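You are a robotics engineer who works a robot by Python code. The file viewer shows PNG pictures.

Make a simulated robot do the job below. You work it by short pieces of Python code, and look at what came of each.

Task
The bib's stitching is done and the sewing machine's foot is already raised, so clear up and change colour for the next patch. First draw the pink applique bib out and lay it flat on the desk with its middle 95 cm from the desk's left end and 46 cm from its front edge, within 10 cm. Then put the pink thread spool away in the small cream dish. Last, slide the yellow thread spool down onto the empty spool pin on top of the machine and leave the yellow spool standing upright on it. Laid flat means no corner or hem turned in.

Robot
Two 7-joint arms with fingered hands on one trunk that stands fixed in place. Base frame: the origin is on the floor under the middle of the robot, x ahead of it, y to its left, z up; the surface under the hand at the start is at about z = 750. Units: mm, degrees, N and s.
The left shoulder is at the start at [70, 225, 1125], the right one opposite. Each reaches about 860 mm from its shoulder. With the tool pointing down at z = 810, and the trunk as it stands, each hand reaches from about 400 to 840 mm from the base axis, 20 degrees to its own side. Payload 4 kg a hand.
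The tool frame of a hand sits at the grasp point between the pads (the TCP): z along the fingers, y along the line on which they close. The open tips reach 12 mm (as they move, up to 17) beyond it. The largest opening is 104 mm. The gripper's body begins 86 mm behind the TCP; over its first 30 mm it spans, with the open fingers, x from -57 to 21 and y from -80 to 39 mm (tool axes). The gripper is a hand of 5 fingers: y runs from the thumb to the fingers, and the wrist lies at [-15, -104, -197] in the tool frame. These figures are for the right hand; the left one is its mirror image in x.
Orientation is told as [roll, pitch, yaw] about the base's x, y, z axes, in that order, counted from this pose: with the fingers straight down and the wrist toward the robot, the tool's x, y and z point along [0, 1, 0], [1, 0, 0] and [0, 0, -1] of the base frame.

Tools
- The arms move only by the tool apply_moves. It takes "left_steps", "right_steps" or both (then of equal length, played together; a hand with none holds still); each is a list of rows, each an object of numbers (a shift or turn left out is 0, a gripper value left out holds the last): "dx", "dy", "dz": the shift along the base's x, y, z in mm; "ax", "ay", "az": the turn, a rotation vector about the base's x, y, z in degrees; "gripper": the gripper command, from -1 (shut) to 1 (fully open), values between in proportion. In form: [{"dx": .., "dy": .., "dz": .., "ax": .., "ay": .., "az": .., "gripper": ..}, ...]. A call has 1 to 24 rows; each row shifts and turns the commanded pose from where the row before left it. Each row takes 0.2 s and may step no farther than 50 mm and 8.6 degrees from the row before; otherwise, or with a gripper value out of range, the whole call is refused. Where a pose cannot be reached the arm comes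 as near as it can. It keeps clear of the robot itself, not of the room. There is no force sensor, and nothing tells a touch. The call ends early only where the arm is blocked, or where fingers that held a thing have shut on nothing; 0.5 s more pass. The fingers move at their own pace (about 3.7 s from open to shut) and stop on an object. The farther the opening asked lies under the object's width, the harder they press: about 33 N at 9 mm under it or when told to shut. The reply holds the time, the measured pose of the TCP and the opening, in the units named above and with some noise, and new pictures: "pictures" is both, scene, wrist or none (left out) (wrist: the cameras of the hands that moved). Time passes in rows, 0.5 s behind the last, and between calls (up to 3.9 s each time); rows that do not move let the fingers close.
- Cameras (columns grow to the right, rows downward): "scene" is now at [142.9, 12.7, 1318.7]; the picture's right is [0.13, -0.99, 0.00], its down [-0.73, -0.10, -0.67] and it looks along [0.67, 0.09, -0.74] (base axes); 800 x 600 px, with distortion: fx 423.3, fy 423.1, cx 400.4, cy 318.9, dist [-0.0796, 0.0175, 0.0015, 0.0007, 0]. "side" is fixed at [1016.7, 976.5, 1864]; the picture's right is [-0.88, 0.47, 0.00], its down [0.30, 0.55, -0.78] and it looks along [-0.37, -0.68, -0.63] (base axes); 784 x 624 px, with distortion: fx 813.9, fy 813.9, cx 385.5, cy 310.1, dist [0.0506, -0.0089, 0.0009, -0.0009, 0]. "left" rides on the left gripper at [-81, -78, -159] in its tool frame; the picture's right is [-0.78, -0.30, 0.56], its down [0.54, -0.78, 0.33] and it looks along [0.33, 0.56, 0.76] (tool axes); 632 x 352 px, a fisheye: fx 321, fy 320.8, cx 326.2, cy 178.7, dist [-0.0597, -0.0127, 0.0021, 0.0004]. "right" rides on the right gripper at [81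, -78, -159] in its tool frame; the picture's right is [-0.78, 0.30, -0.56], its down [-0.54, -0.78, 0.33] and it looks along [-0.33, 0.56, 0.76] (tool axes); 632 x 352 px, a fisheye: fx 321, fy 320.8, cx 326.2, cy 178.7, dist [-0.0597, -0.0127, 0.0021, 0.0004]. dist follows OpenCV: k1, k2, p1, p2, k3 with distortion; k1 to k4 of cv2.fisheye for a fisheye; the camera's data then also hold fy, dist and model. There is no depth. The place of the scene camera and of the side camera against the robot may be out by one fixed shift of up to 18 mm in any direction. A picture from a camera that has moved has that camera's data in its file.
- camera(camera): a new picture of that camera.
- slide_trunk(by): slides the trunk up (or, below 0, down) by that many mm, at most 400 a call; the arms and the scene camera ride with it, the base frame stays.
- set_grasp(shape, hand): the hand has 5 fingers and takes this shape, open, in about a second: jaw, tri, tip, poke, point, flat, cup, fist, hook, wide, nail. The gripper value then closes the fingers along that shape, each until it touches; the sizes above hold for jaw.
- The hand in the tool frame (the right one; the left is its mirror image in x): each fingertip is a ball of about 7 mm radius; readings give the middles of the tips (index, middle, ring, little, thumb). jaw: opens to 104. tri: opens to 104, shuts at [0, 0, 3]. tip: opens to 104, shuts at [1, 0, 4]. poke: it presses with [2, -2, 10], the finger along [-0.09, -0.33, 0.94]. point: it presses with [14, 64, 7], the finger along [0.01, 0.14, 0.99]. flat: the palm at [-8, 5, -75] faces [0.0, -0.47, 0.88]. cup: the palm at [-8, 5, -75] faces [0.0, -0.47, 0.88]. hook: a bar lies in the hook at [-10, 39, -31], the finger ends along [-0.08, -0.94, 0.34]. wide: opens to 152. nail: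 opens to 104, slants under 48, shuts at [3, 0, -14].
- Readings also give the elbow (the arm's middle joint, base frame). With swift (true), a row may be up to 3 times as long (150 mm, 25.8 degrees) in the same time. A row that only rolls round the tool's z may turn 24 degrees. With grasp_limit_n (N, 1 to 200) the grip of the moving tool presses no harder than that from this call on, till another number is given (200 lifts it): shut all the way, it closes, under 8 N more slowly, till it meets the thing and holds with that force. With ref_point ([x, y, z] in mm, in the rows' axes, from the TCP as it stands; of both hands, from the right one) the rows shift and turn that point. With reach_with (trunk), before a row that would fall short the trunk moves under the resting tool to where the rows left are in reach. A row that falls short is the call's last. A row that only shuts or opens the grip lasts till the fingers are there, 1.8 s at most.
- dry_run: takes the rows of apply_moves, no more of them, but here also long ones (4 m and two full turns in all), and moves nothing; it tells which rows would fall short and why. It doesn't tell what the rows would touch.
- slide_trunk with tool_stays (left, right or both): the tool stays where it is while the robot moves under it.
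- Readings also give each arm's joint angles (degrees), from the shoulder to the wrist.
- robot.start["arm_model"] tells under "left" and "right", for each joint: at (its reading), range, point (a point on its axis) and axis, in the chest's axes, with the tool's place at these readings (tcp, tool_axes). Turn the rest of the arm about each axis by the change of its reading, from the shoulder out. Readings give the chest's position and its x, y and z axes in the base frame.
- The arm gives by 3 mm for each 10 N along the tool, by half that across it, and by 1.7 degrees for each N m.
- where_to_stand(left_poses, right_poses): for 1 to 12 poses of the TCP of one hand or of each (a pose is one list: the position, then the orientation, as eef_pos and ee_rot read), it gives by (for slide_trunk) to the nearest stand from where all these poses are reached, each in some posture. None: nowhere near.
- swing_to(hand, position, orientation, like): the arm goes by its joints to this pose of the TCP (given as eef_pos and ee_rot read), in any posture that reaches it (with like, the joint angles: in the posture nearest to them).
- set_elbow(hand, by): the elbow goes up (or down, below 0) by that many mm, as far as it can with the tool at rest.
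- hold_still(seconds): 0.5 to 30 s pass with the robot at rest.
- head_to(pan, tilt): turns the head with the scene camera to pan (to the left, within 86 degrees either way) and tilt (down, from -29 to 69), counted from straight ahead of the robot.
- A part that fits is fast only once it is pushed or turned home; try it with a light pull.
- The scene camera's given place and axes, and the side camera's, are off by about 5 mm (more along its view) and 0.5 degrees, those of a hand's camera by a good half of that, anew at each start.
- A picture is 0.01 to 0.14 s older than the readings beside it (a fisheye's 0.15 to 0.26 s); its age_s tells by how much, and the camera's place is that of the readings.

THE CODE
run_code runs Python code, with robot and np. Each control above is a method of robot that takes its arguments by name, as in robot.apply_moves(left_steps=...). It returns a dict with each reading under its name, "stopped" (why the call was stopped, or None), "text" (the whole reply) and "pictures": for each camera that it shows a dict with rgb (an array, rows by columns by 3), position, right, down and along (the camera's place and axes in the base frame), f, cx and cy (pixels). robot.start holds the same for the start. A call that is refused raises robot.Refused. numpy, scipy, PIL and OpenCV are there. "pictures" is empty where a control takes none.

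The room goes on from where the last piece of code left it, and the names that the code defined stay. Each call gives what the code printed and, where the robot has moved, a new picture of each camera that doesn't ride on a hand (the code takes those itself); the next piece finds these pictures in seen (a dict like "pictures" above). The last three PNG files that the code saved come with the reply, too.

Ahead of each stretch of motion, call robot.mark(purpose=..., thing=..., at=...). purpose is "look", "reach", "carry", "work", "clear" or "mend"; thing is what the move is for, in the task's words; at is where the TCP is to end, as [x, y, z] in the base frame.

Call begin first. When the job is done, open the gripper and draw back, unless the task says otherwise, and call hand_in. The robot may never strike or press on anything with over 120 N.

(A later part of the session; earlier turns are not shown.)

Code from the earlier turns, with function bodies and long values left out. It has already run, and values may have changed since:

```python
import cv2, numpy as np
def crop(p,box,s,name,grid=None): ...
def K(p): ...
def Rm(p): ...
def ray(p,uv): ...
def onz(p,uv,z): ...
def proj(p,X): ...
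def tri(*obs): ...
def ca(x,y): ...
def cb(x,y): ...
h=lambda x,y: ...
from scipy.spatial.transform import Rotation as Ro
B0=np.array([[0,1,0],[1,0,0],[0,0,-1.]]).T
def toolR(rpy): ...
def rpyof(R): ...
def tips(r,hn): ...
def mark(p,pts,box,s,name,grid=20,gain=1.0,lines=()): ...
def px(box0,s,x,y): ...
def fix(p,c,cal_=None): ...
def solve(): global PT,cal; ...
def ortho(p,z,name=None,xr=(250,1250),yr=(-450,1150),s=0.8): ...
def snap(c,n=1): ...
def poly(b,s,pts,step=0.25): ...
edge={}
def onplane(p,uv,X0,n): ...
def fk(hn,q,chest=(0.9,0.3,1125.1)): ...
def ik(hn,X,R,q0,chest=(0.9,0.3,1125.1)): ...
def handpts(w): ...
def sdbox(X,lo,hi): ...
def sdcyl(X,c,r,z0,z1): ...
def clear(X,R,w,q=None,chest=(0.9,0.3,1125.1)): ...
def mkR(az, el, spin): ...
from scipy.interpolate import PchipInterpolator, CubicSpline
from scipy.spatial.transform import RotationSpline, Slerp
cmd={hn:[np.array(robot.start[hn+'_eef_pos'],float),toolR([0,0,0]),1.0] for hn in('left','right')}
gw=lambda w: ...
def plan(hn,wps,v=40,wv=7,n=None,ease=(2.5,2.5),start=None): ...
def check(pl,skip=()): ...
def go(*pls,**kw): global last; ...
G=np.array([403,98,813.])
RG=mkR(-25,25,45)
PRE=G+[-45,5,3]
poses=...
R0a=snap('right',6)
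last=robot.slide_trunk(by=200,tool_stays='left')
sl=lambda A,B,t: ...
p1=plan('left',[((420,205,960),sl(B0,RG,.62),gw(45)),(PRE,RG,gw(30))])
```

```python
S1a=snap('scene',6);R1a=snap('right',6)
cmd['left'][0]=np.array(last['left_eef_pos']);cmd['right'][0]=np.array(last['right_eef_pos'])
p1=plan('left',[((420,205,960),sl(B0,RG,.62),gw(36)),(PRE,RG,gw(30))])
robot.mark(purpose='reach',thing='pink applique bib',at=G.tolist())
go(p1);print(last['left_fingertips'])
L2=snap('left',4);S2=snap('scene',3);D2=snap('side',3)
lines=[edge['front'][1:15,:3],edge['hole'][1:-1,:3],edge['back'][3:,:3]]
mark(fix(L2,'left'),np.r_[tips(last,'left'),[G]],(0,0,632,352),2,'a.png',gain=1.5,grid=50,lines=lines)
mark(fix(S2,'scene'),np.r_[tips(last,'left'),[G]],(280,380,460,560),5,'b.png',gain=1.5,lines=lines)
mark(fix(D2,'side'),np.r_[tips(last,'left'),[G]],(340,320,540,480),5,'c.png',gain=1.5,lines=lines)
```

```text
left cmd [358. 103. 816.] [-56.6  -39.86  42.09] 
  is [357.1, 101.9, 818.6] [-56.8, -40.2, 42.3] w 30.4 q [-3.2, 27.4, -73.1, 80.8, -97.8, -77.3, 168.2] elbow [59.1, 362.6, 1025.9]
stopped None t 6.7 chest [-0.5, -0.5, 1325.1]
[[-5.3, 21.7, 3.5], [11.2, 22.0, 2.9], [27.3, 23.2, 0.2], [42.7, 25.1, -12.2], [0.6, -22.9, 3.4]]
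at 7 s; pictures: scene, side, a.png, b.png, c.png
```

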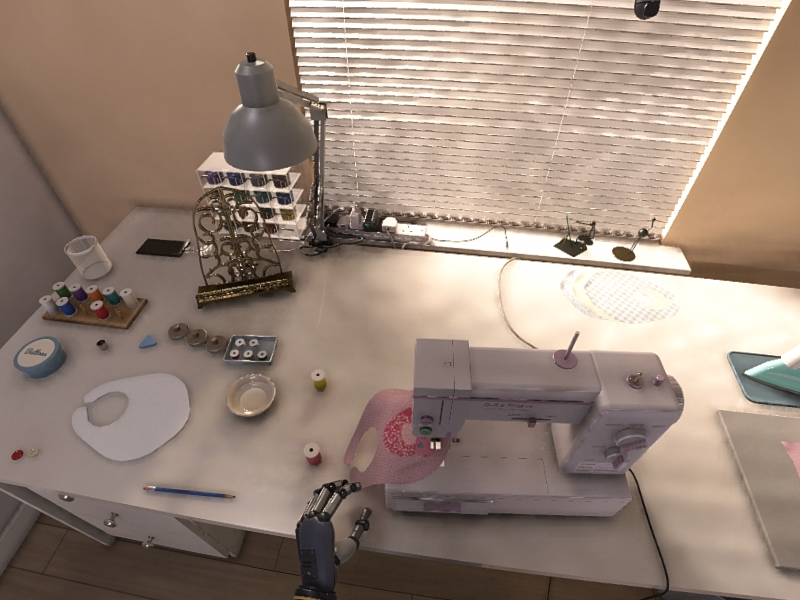

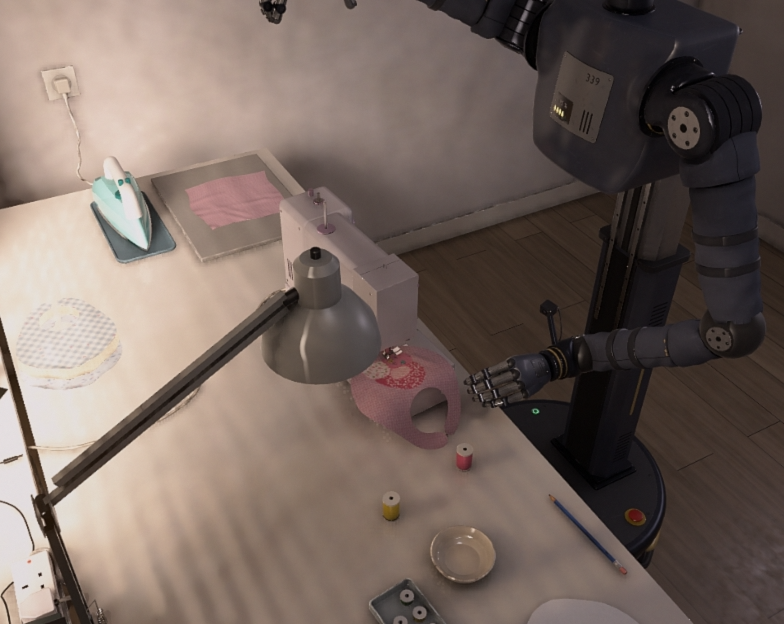

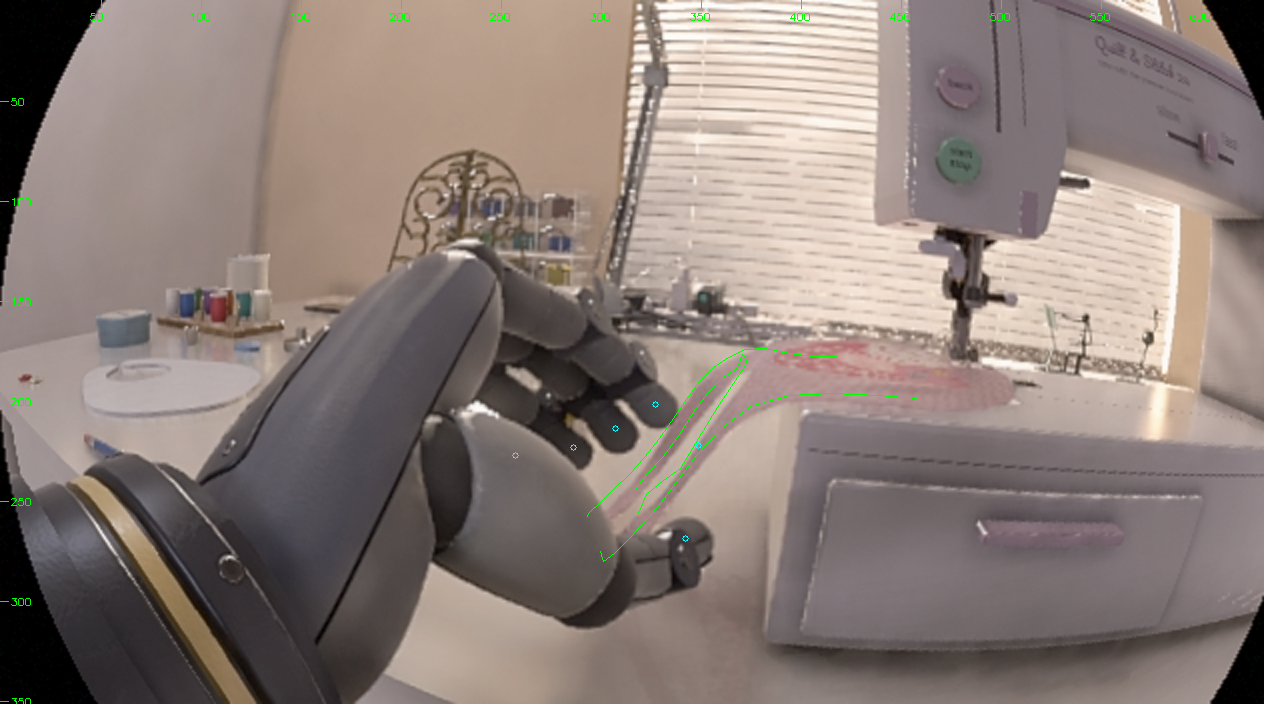

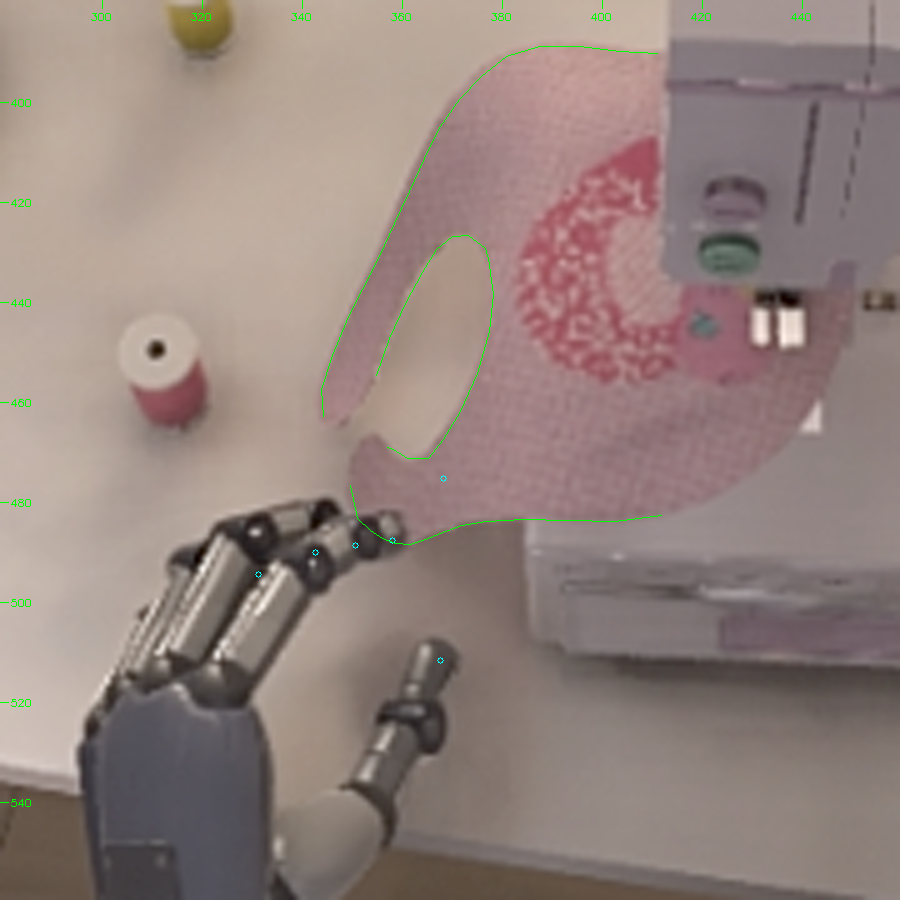

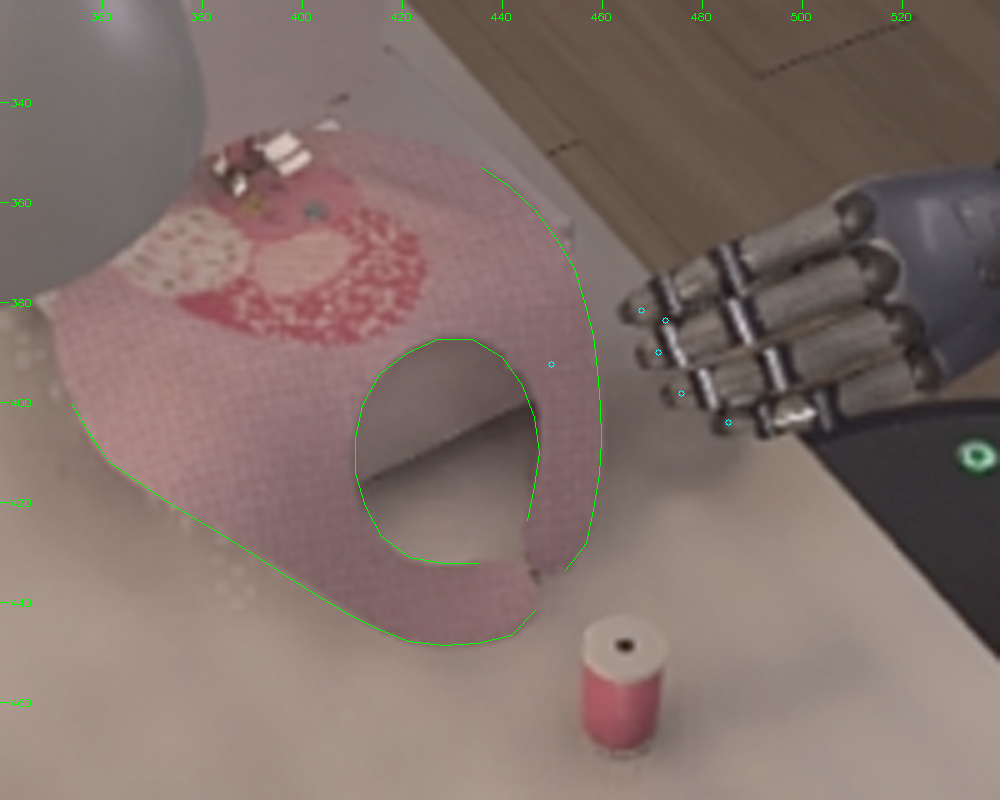

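```python
mark(L2,[],(430,100,540,210),8,'a.png',gain=1.5)
G=np.array([401,97,816.])
p2=plan('left',[(G,RG,gw(30))],n=4);check(p2)
W3=[((412,132,895),mkR(-27,28,32)),((440,165,955),mkR(-28,32,20)),((490,175,1015),mkR(-25,38,10))]
p3=plan('left',W3,v=24,start=[G,RG,-1]);check(p3)
print(robot.dry_run(left_steps=p2['rows']+p3['rows'])['text'])
```

```text
4 rows; max 16.3 0.0 {'bed': (11, 4), 'head': (91, 4), 'desk': (41, 0), 'pink': (55, 4), 'yel': (200, 4), 'dish': (208, 4), 'lamp': (448, 4), 'stand': (447, 4)}
13 rows; max 23.4 4.0 {'bed': (15, 0), 'head': (81, 3), 'desk': (41, 0), 'pink': (58, 0), 'yel': (201, 4), 'dish': (210, 1), 'lamp': (213, 13), 'stand': (328, 13)}
every row is in reach
left fingertips at the last pose, as now bent (base frame): [[505.0, 165.0, 1032.0], [510.0, 181.0, 1029.0], [513.0, 197.0, 1030.0], [510.0, 215.0, 1037.0], [478.0, 175.0, 996.0]]
at 7 s; pictures: scene, side, a.png
```

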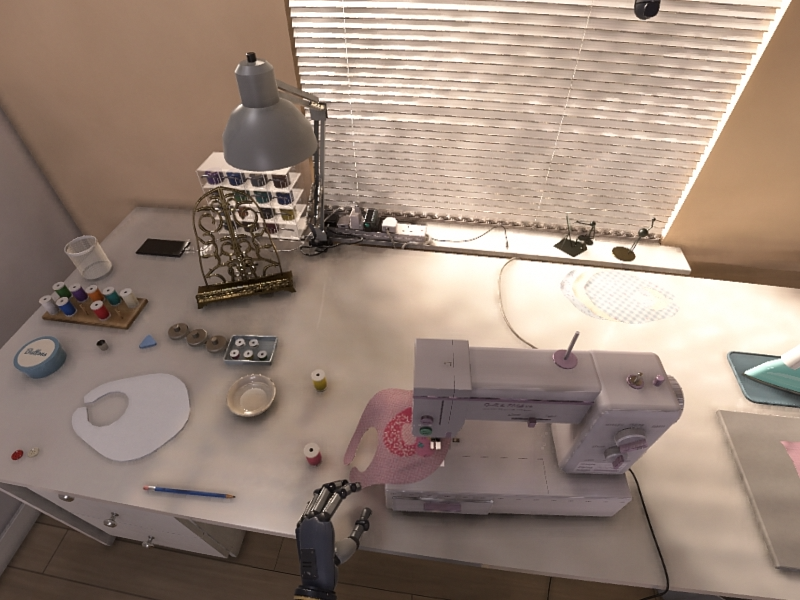

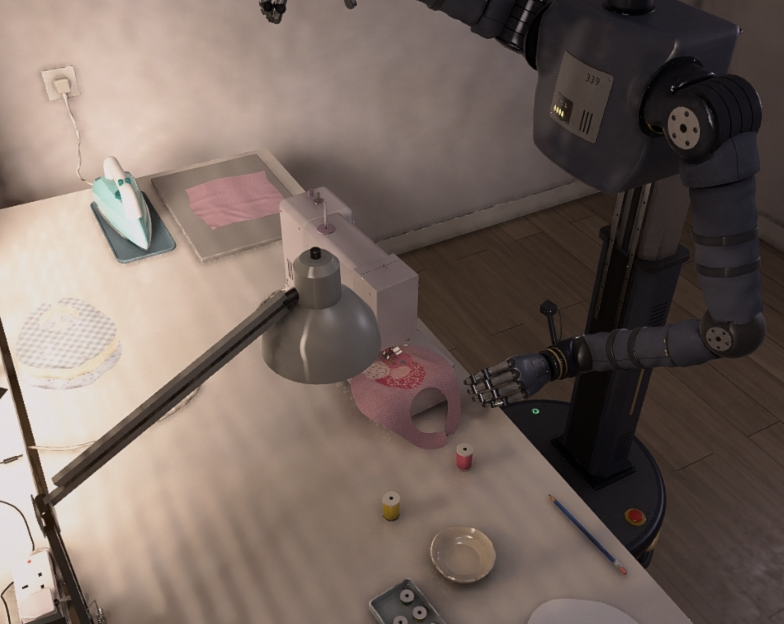

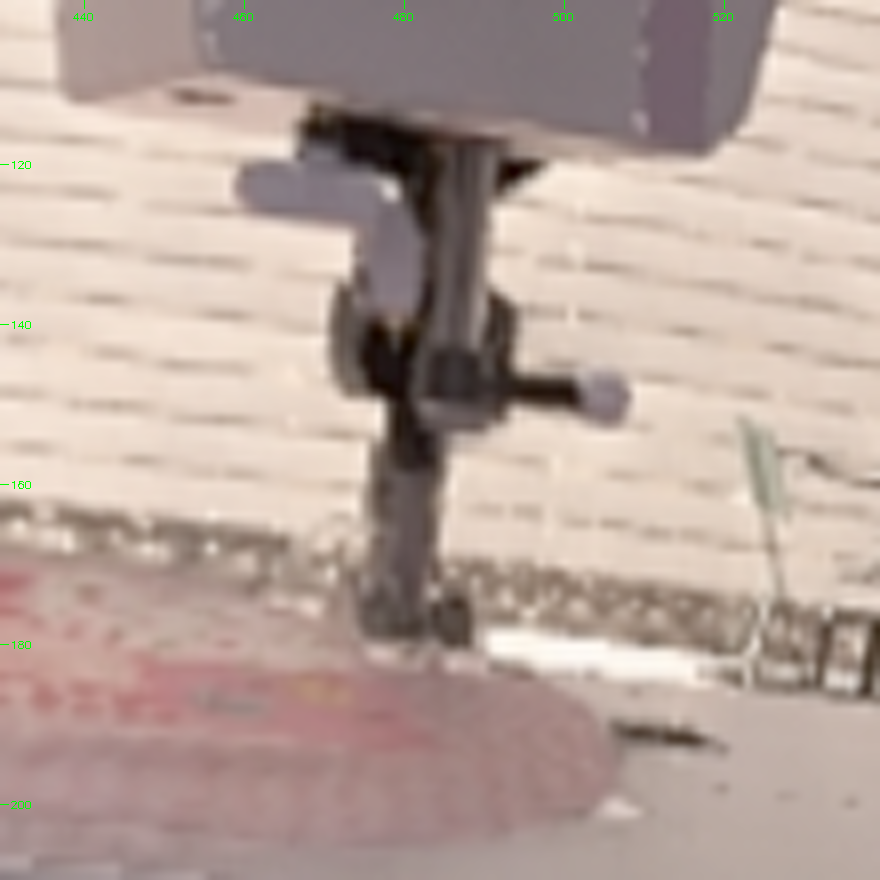

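```python
p2=plan('left',[(G+[.5,.5,-1.5],RG,gw(30))],n=4)
p2['rows'].append({'gripper':-1});p2['end'][2]=-1
go(p2);print(last['left_fingertips'])
def look(sb=(280,380,460,560),db=(340,320,540,480),ss=5,ds=5,pts=(),n=3):
    global Lc,Sc,Dc
    Lc=snap('left',n);Sc=snap('scene',n);Dc=snap('side',n)
    mark(fix(Lc,'left'),pts,(0,0,632,352),2,'a.png',gain=1.5,grid=50)
    mark(fix(Sc,'scene'),pts,sb,ss,'b.png',gain=1.5)
    mark(fix(Dc,'side'),pts,db,ds,'c.png',gain=1.5)
look()
```

```text
left cmd [401.5  97.5 814.5] [-56.6  -39.86  42.09] 
  is [401.8, 96.8, 816.2] [-56.5, -39.9, 42.0] w 0.1 q [1.0, 25.5, -71.3, 77.9, -95.5, -73.0, 168.4] elbow [81.9, 353.3, 1019.4]
stopped None t 9.9 chest [-0.3, -0.5, 1325.0]
[[-5.5, 4.5, 4.0], [10.3, 0.3, 4.2], [27.4, 0.4, 0.2], [42.2, 2.3, -11.8], [0.8, -5.2, 3.2]]
at 10 s; pictures: scene, side, a.png, b.png, c.png
```

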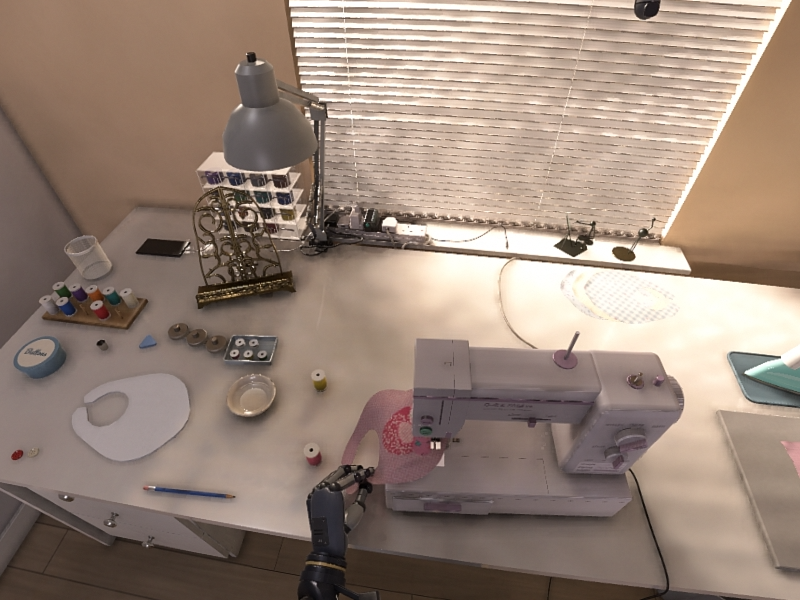

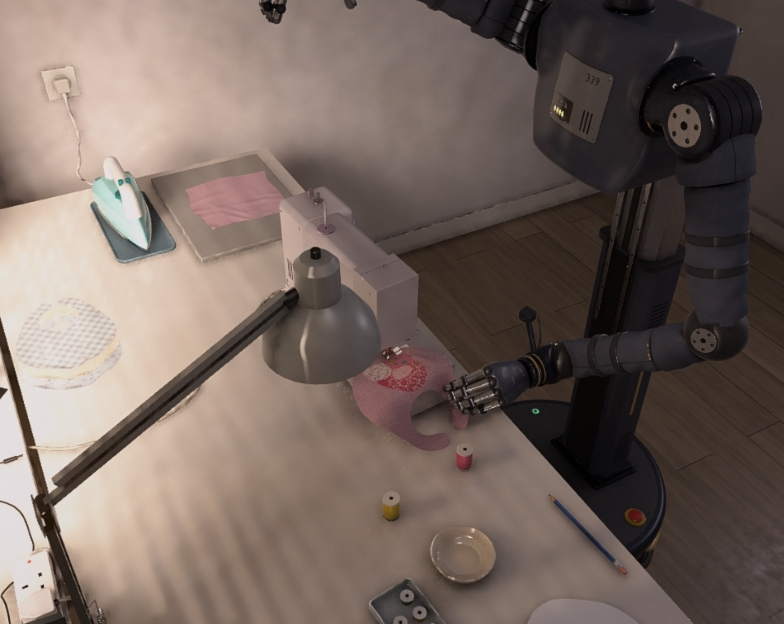

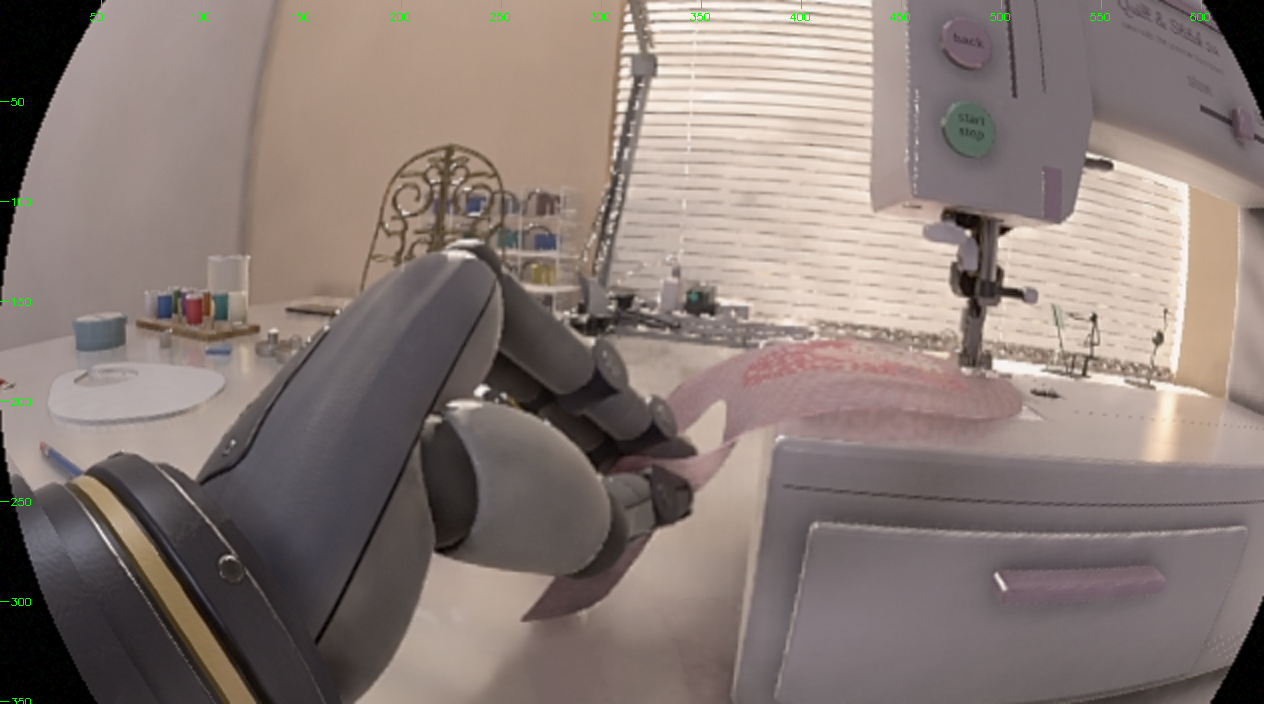

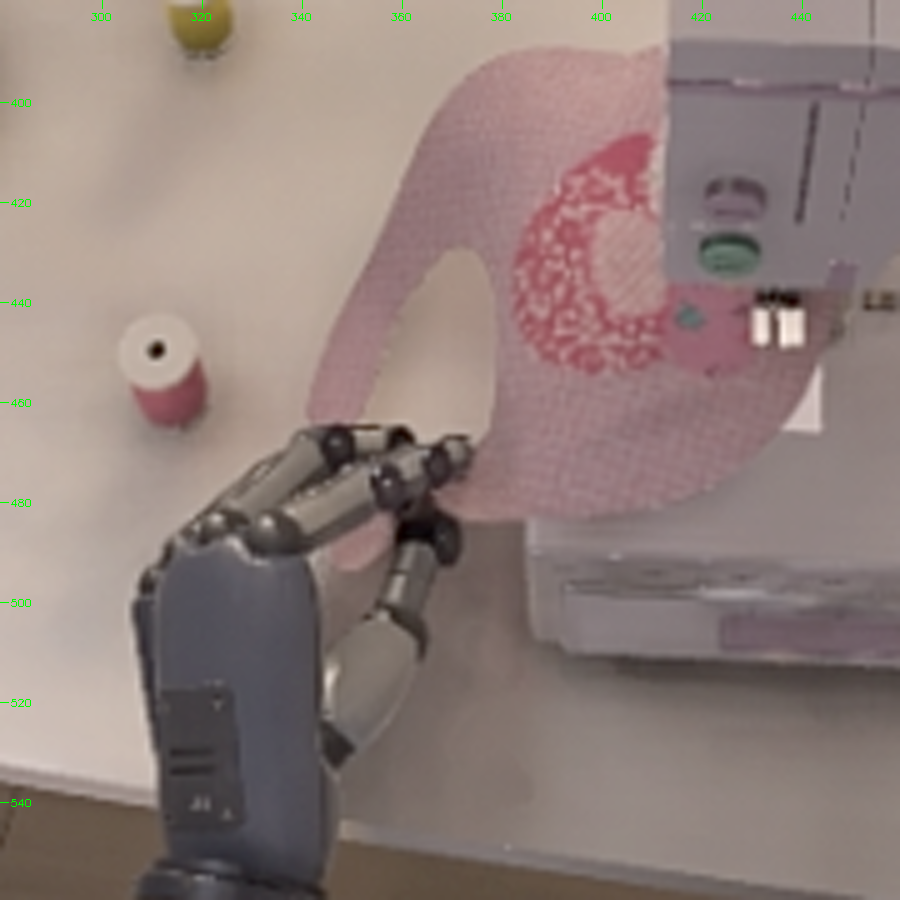

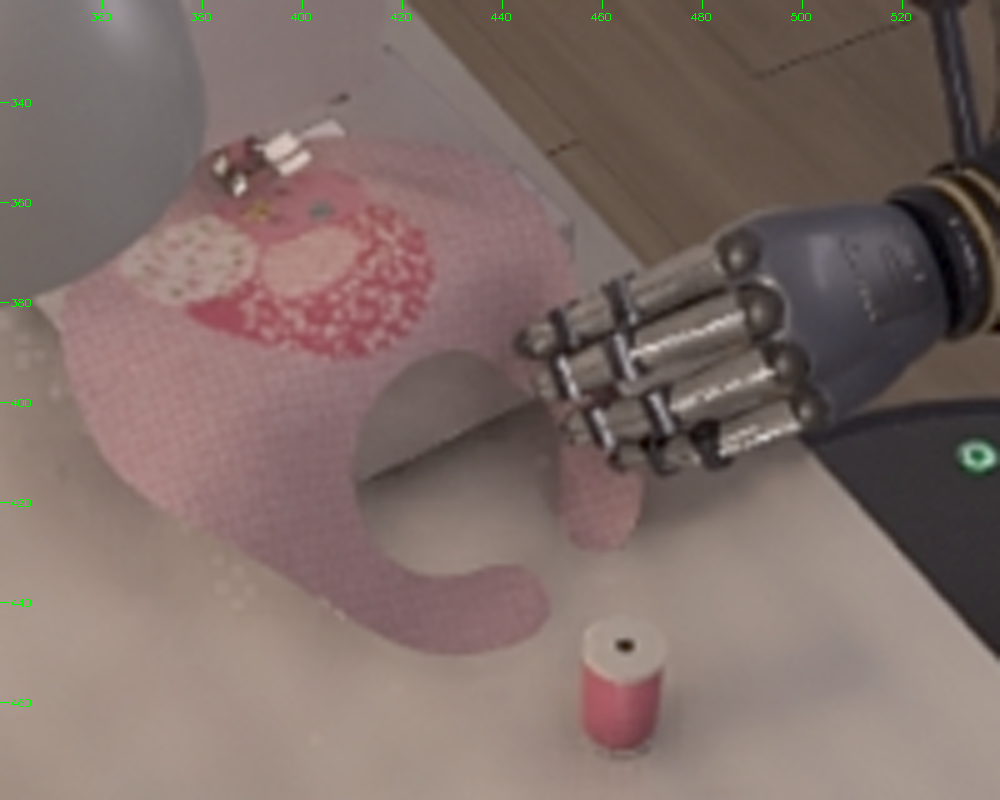

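```python
p3=plan('left',[((412,130,890),mkR(-27,28,32)),((445,168,950),mkR(-28,32,20))],v=20);check(p3)
robot.mark(purpose='work',thing='pink applique bib',at=[445,168,950])
go(p3);print(last['left_fingertips'])
look(sb=(260,340,460,540),db=(330,290,550,490),ss=4,ds=4)
```

```text
11 rows; max 19.3 3.2 {'bed': (15, 0), 'head': (81, 4), 'desk': (39, 0), 'pink': (57, 0), 'yel': (199, 5), 'dish': (209, 0), 'lamp': (299, 11), 'stand': (371, 11)}
left cmd [445. 168. 950.] [-28.69 -52.84   6.48] 
  is [443.1, 167.1, 951.4] [-29.1, -53.1, 6.9] w 0.1 q [8.0, 55.1, -68.4, 110.9, -88.1, -54.3, 144.3] elbow [104.9, 483.6, 1122.4]
stopped None t 12.7 chest [-0.3, -0.5, 1324.8]
[[-6.9, 3.8, 4.2], [10.1, 0.0, 3.7], [27.4, 0.4, 0.2], [42.2, 2.3, -11.8], [0.8, -5.2, 3.2]]
at 13 s; pictures: scene, side, a.png, b.png, c.png
```

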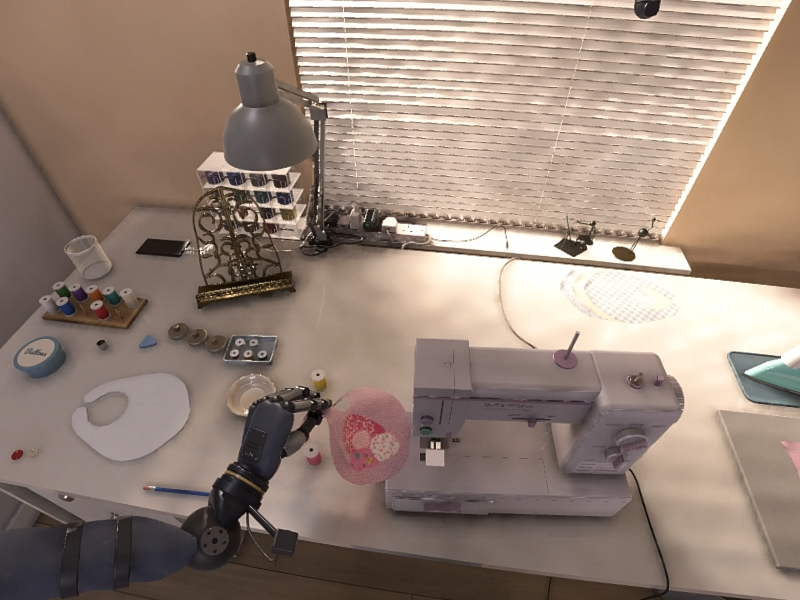

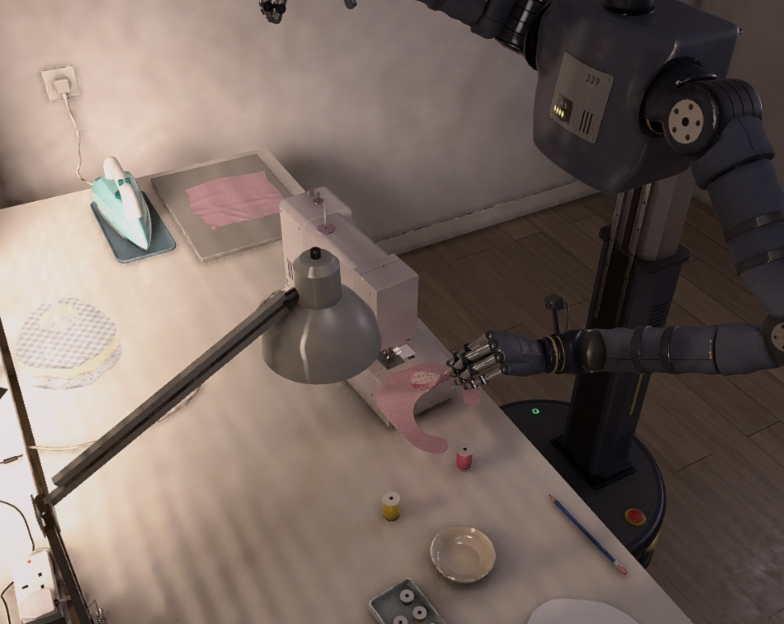

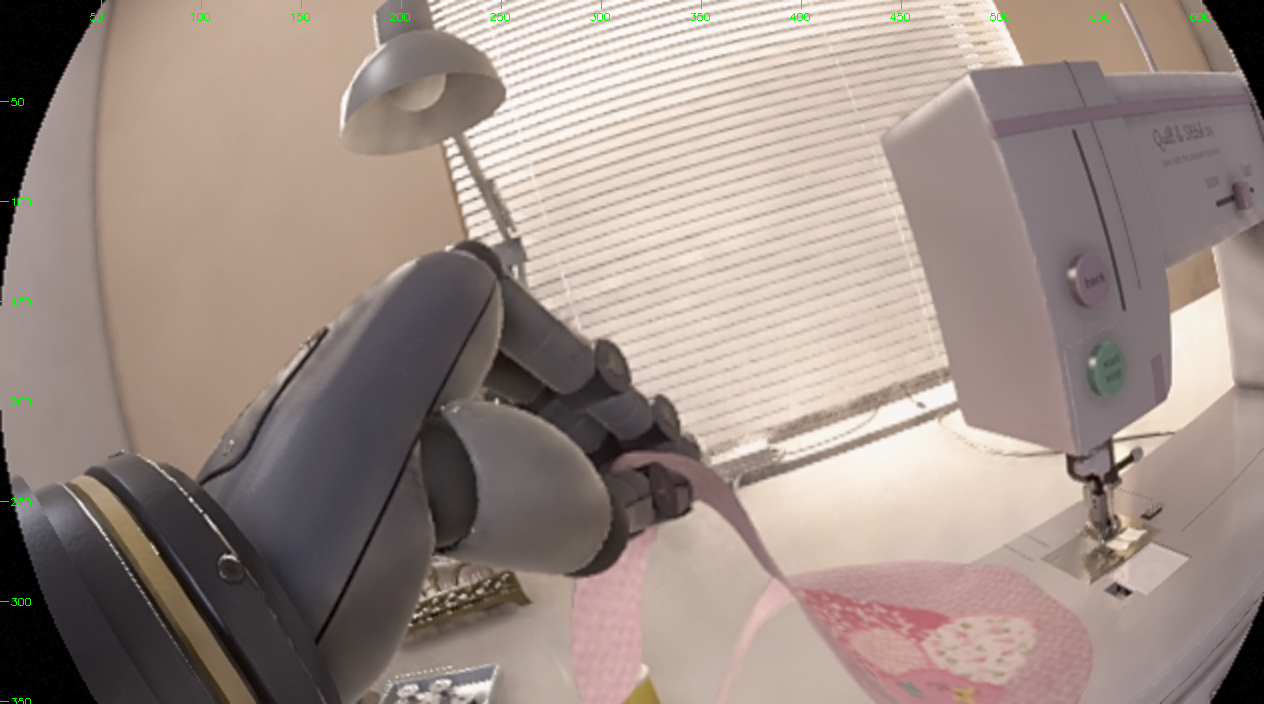

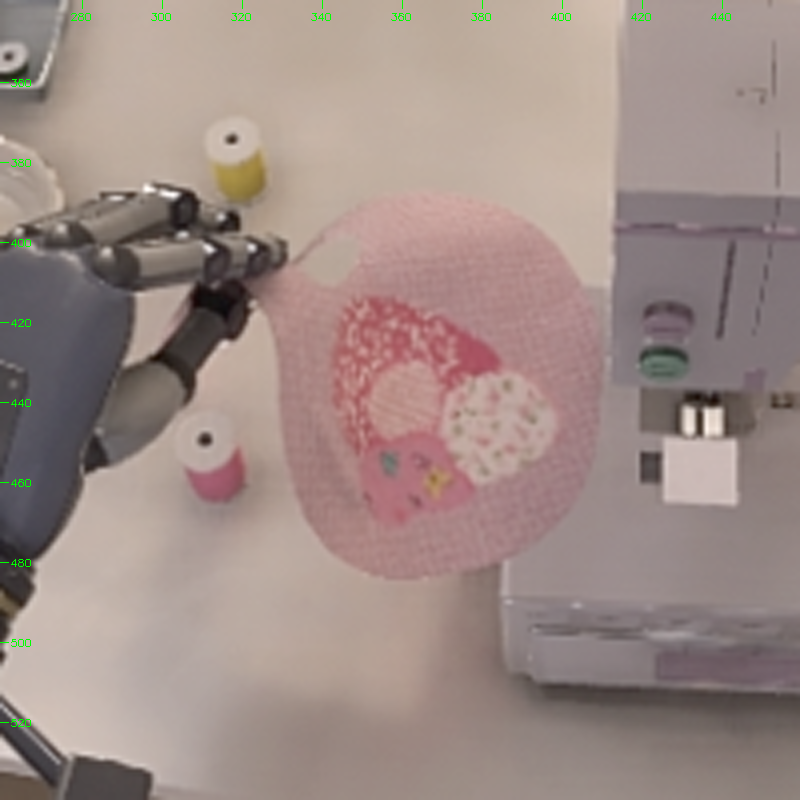

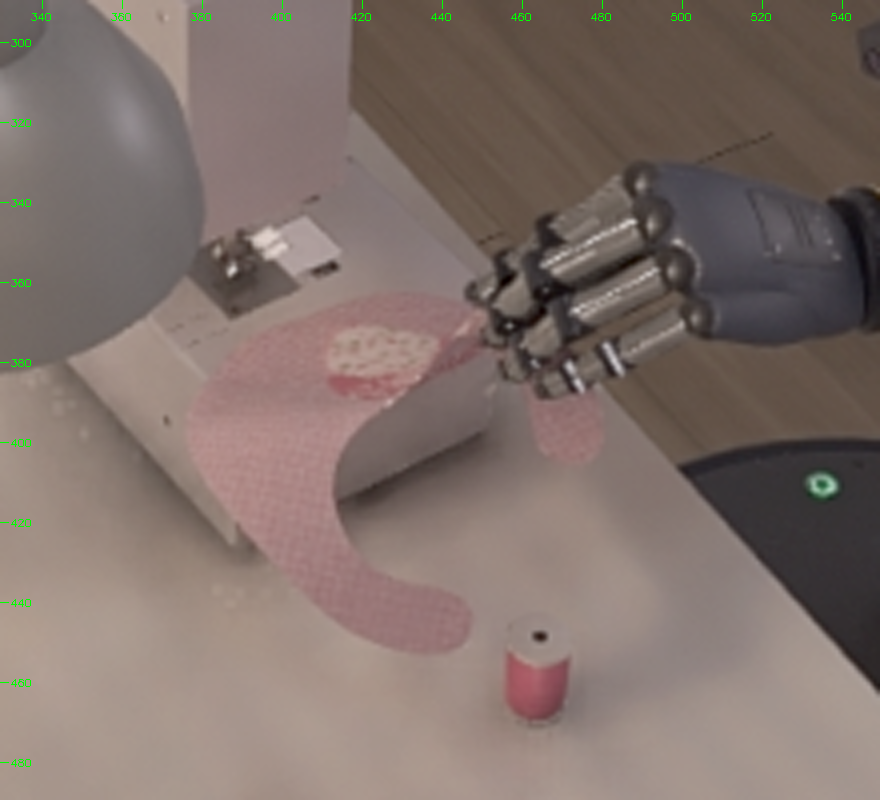

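```python
L3=Lc;S3=Sc
W4=[((495,172,1010),mkR(-25,38,12)),((610,155,1040),mkR(-20,46,5)),((780,80,1010),mkR(-18,54,0))]
p4=plan('left',W4,v=28,ease=(3,4));check(p4)
p5=plan('left',[((785,70,950),mkR(-18,58,0)),((760,130,860),mkR(-15,60,0)),((725,205,778),mkR(-10,60,0))],v=22,start=p4['end']);check(p5)
q=np.array(last['left_joint angles']);ch=(0,0,1325)
for pl in(p4,p5):
  for X,R in list(zip(pl['X'],pl['R']))[::2]:
    q,e=ik('left',X,R,q,ch);print(X.round(),q.round(),fk('left',q,ch)[2][3].round(),{k:v for k,v in clear(X,R,0,q,ch).items() if v<70})
print(robot.dry_run(left_steps=p4['rows'])['text'])
```

```text
18 rows; max 28.2 3.1 {'bed': (132, 0), 'head': (49, 14), 'desk': (179, 0), 'pink': (139, 0), 'yel': (200, 0), 'dish': (216, 0), 'lamp': (85, 12), 'stand': (228, 12)}
16 rows; max 23.4 1.4 {'bed': (55, 14), 'head': (54, 8), 'desk': (12, 16), 'pink': (94, 16), 'yel': (34, 16), 'dish': (93, 16), 'lamp': (106, 0), 'stand': (135, 16)}
[445. 168. 950.] [  8.  55. -68. 111. -88. -54. 144.] [ 106.  485. 1125.] {}
[455. 170. 967.] [ 10.  57. -67. 114. -83. -51. 140.] [ 110.  492. 1135.] {}
[ 486.  172. 1005.] [ 17.  60. -66. 119. -69. -45. 127.] [ 129.  502. 1155.] {}
[ 532.  169. 1025.] [ 27.  59. -67. 118. -52. -41. 114.] [ 160.  498. 1162.] {}
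[ 586.  160. 1038.] [ 39.  55. -70. 113. -36. -39. 102.] [ 204.  483. 1168.] {}
[ 636.  148. 1040.] [ 48.  49. -74. 104. -26. -36.  95.] [ 245.  461. 1173.] {}
[ 685.  131. 1036.] [ 55.  42. -77.  93. -19. -32.  91.] [ 284.  431. 1179.] {'head': 63}
[ 733.  108. 1027.] [ 60.  33. -80.  79. -13. -28.  88.] [ 320.  390. 1186.] {'head': 49}
[ 768.   87. 1015.] [ 63.  25. -83.  66. -10. -23.  86.] [ 345.  349. 1190.] {'head': 57}
[ 780.   80. 1010.] [ 64.  22. -83.  61.  -9. -21.  86.] [ 352.  333. 1191.] {'head': 63}
[ 780.   80. 1010.] [ 64.  22. -83.  61.  -9. -21.  86.] [ 352.  333. 1191.] {'head': 63}
[783.  74. 992.] [ 63.  20. -83.  57. -10. -20.  86.] [ 354.  319. 1185.] {'head': 60}
[785.  70. 951.] [ 61.  15. -83.  47. -11. -15.  87.] [ 355.  292. 1172.] {'head': 59}
[780.  83. 915.] [ 56.  13. -77.  42. -20. -12.  88.] [ 344.  280. 1148.] {'head': 57}
[768. 111. 881.] [ 51.  13. -68.  40. -29.  -9.  89.] [ 326.  284. 1125.] {'head': 54}
[756. 139. 849.] [ 44.  12. -53.  36. -40.  -4.  86.] [ 307.  277. 1100.] {'head': 59}
[744. 165. 818.] [ 48.  14. -75.  31. -84. -11. 151.] [ 314.  287. 1111.] {'bed': 65, 'head': 68, 'desk': 53}
[731. 193. 789.] [ 49.  13. -88.  24. -91. -17. 172.] [ 314.  280. 1110.] {'bed': 55, 'desk': 24, 'yel': 46}
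[725. 205. 778.] [ 48.  14. -89.  23. -90. -18. 172.] [ 310.  284. 1106.] {'bed': 57, 'desk': 12, 'yel': 34}
every row is in reach
left fingertips at the last pose, as now bent (base frame): [[782.0, 70.0, 1010.0], [785.0, 88.0, 1008.0], [788.0, 105.0, 1011.0], [787.0, 120.0, 1022.0], [776.0, 80.0, 1005.0]]
at 13 s; pictures: scene, side
```

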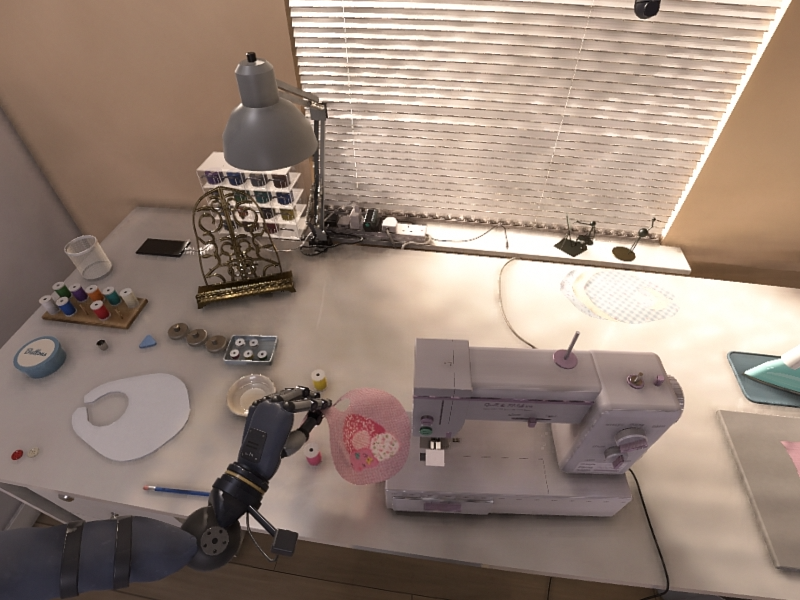

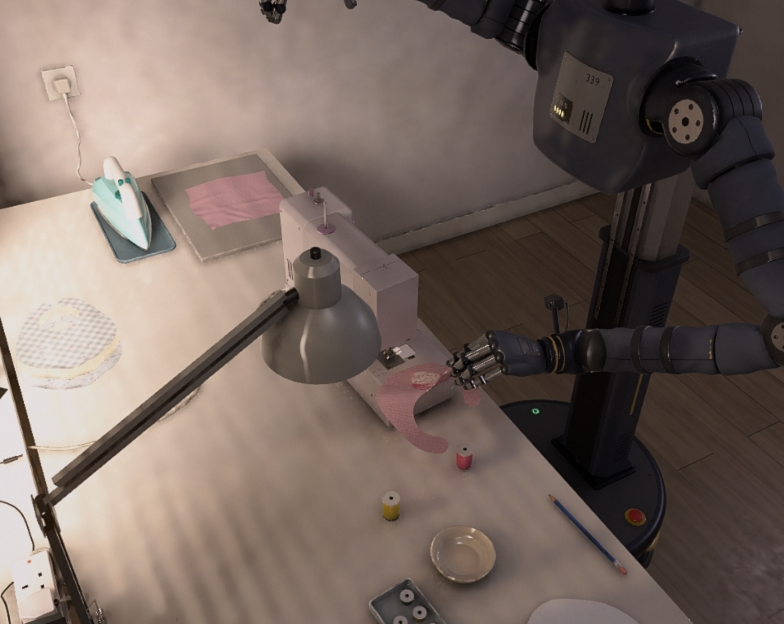

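```python
W4=[((485,170,1012),mkR(-25,38,12)),((605,157,1042),mkR(-22,48,5)),((778,85,1005),mkR(-18,57,0))]
p4=plan('left',W4,v=28,ease=(3,4));check(p4)
robot.mark(purpose='carry',thing='pink applique bib',at=[730,200,778])
go(p4);print(last['left_fingertips'])
look(sb=(280,190,500,410),db=(70,300,330,560),ss=4,ds=3.5)
```

```text
18 rows; max 28.9 3.3 {'bed': (132, 0), 'head': (56, 14), 'desk': (179, 0), 'pink': (139, 0), 'yel': (200, 0), 'dish': (216, 0), 'lamp': (82, 12), 'stand': (225, 12)}
left cmd [ 778.   85. 1005.] [ -0. -33. -18.] 
  is [777.8, 82.3, 1006.8] [-0.2, -33.1, -18.0] w 0.1 q [65.6, 22.9, -84.5, 61.4, 0.4, -21.4, 78.2] elbow [355.0, 334.3, 1197.3]
stopped None t 17.5 chest [0.7, -0.3, 1324.0]
[[-8.2, 7.0, 5.1], [11.3, 0.3, 4.1], [27.4, 0.4, 0.2], [42.2, 2.3, -11.8], [-0.2, -2.3, 1.5]]
at 19 s; pictures: scene, side, a.png, b.png, c.png
```

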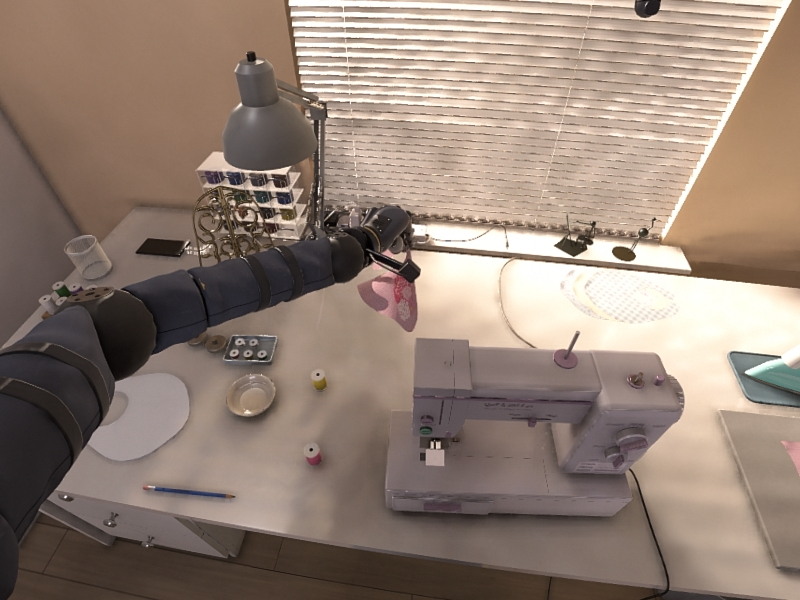

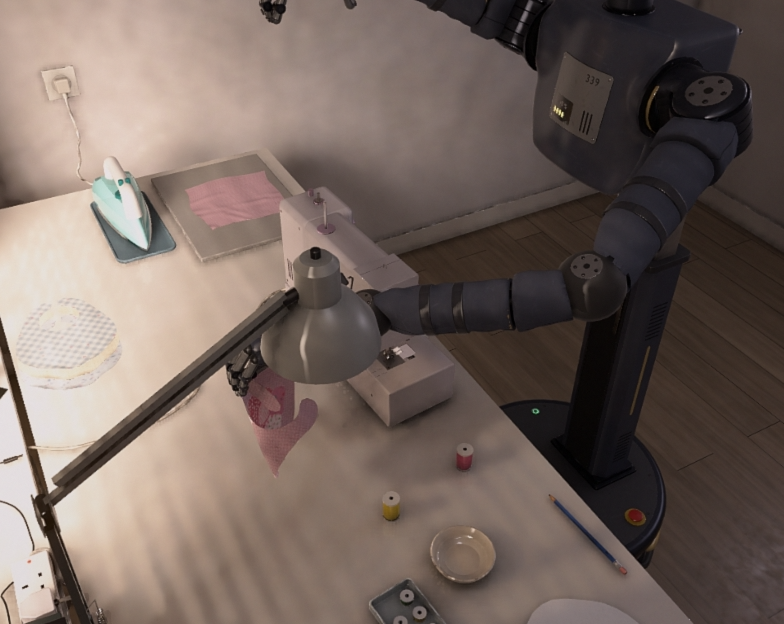

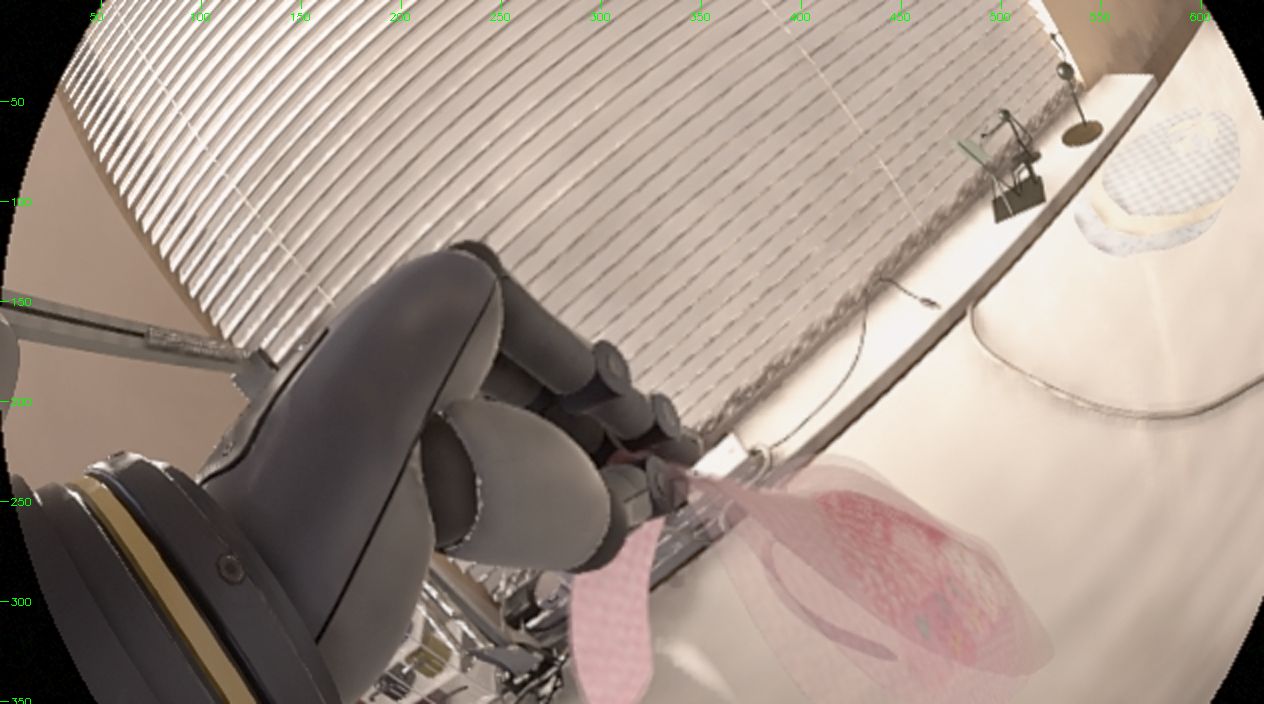

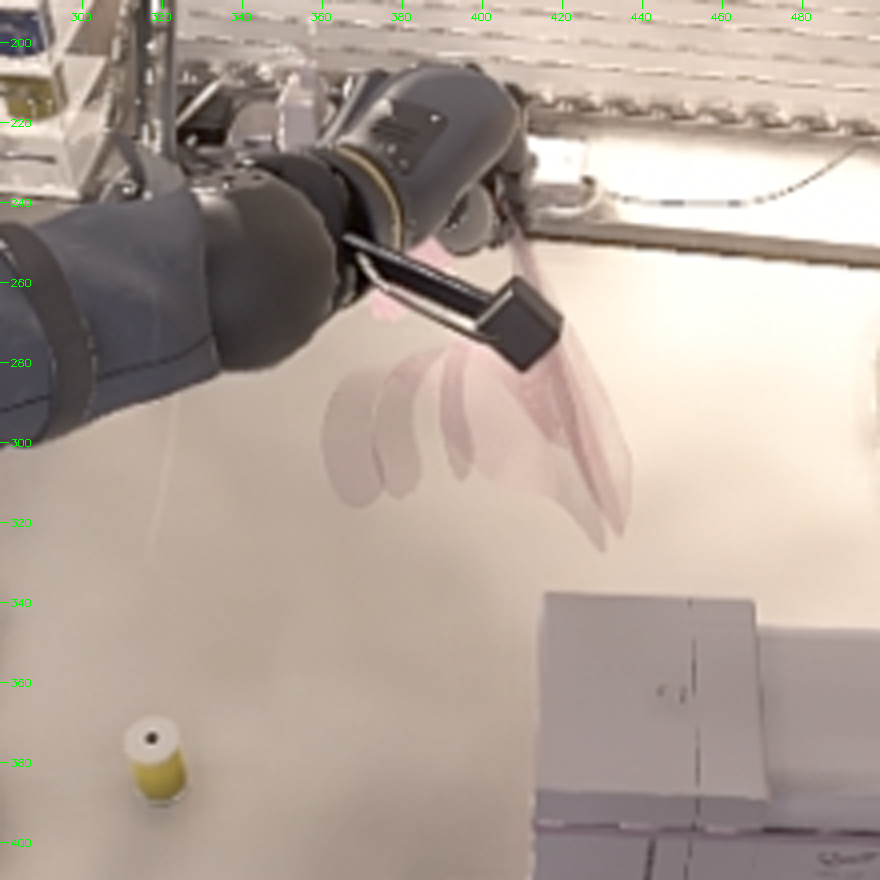

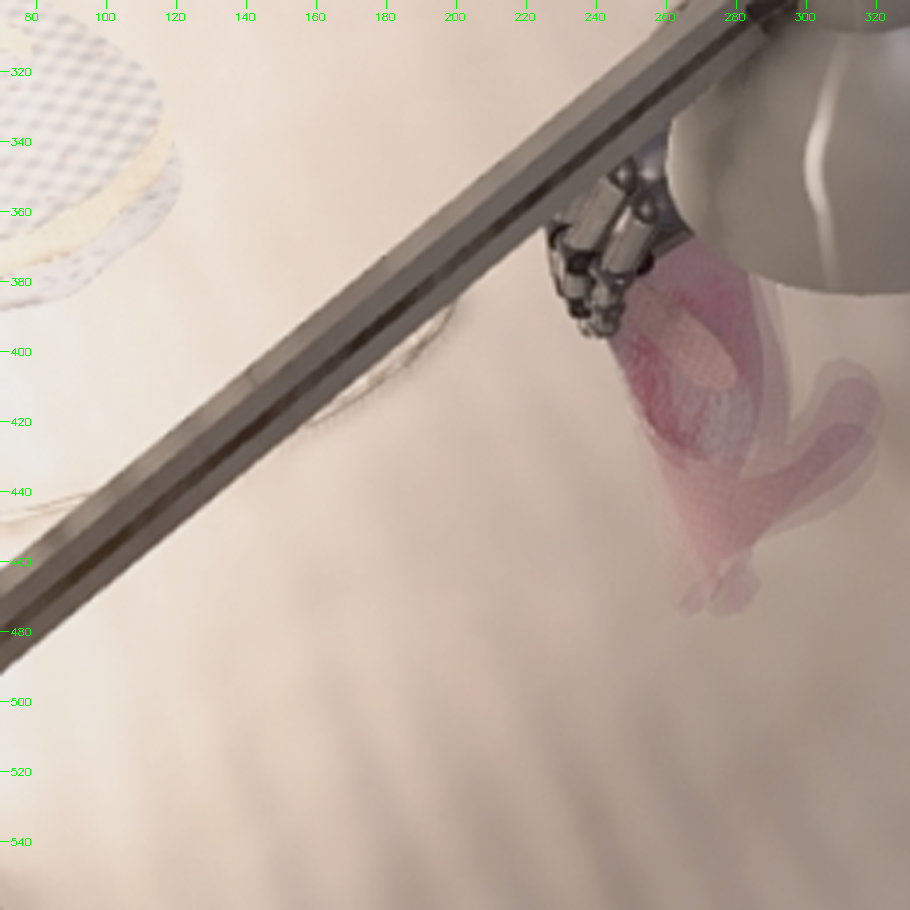

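```python
look(sb=(320,220,460,360),db=(200,340,360,500),ss=6,ds=5.5,n=1)
```

```text
at 24 s; pictures: a.png, b.png, c.png
```

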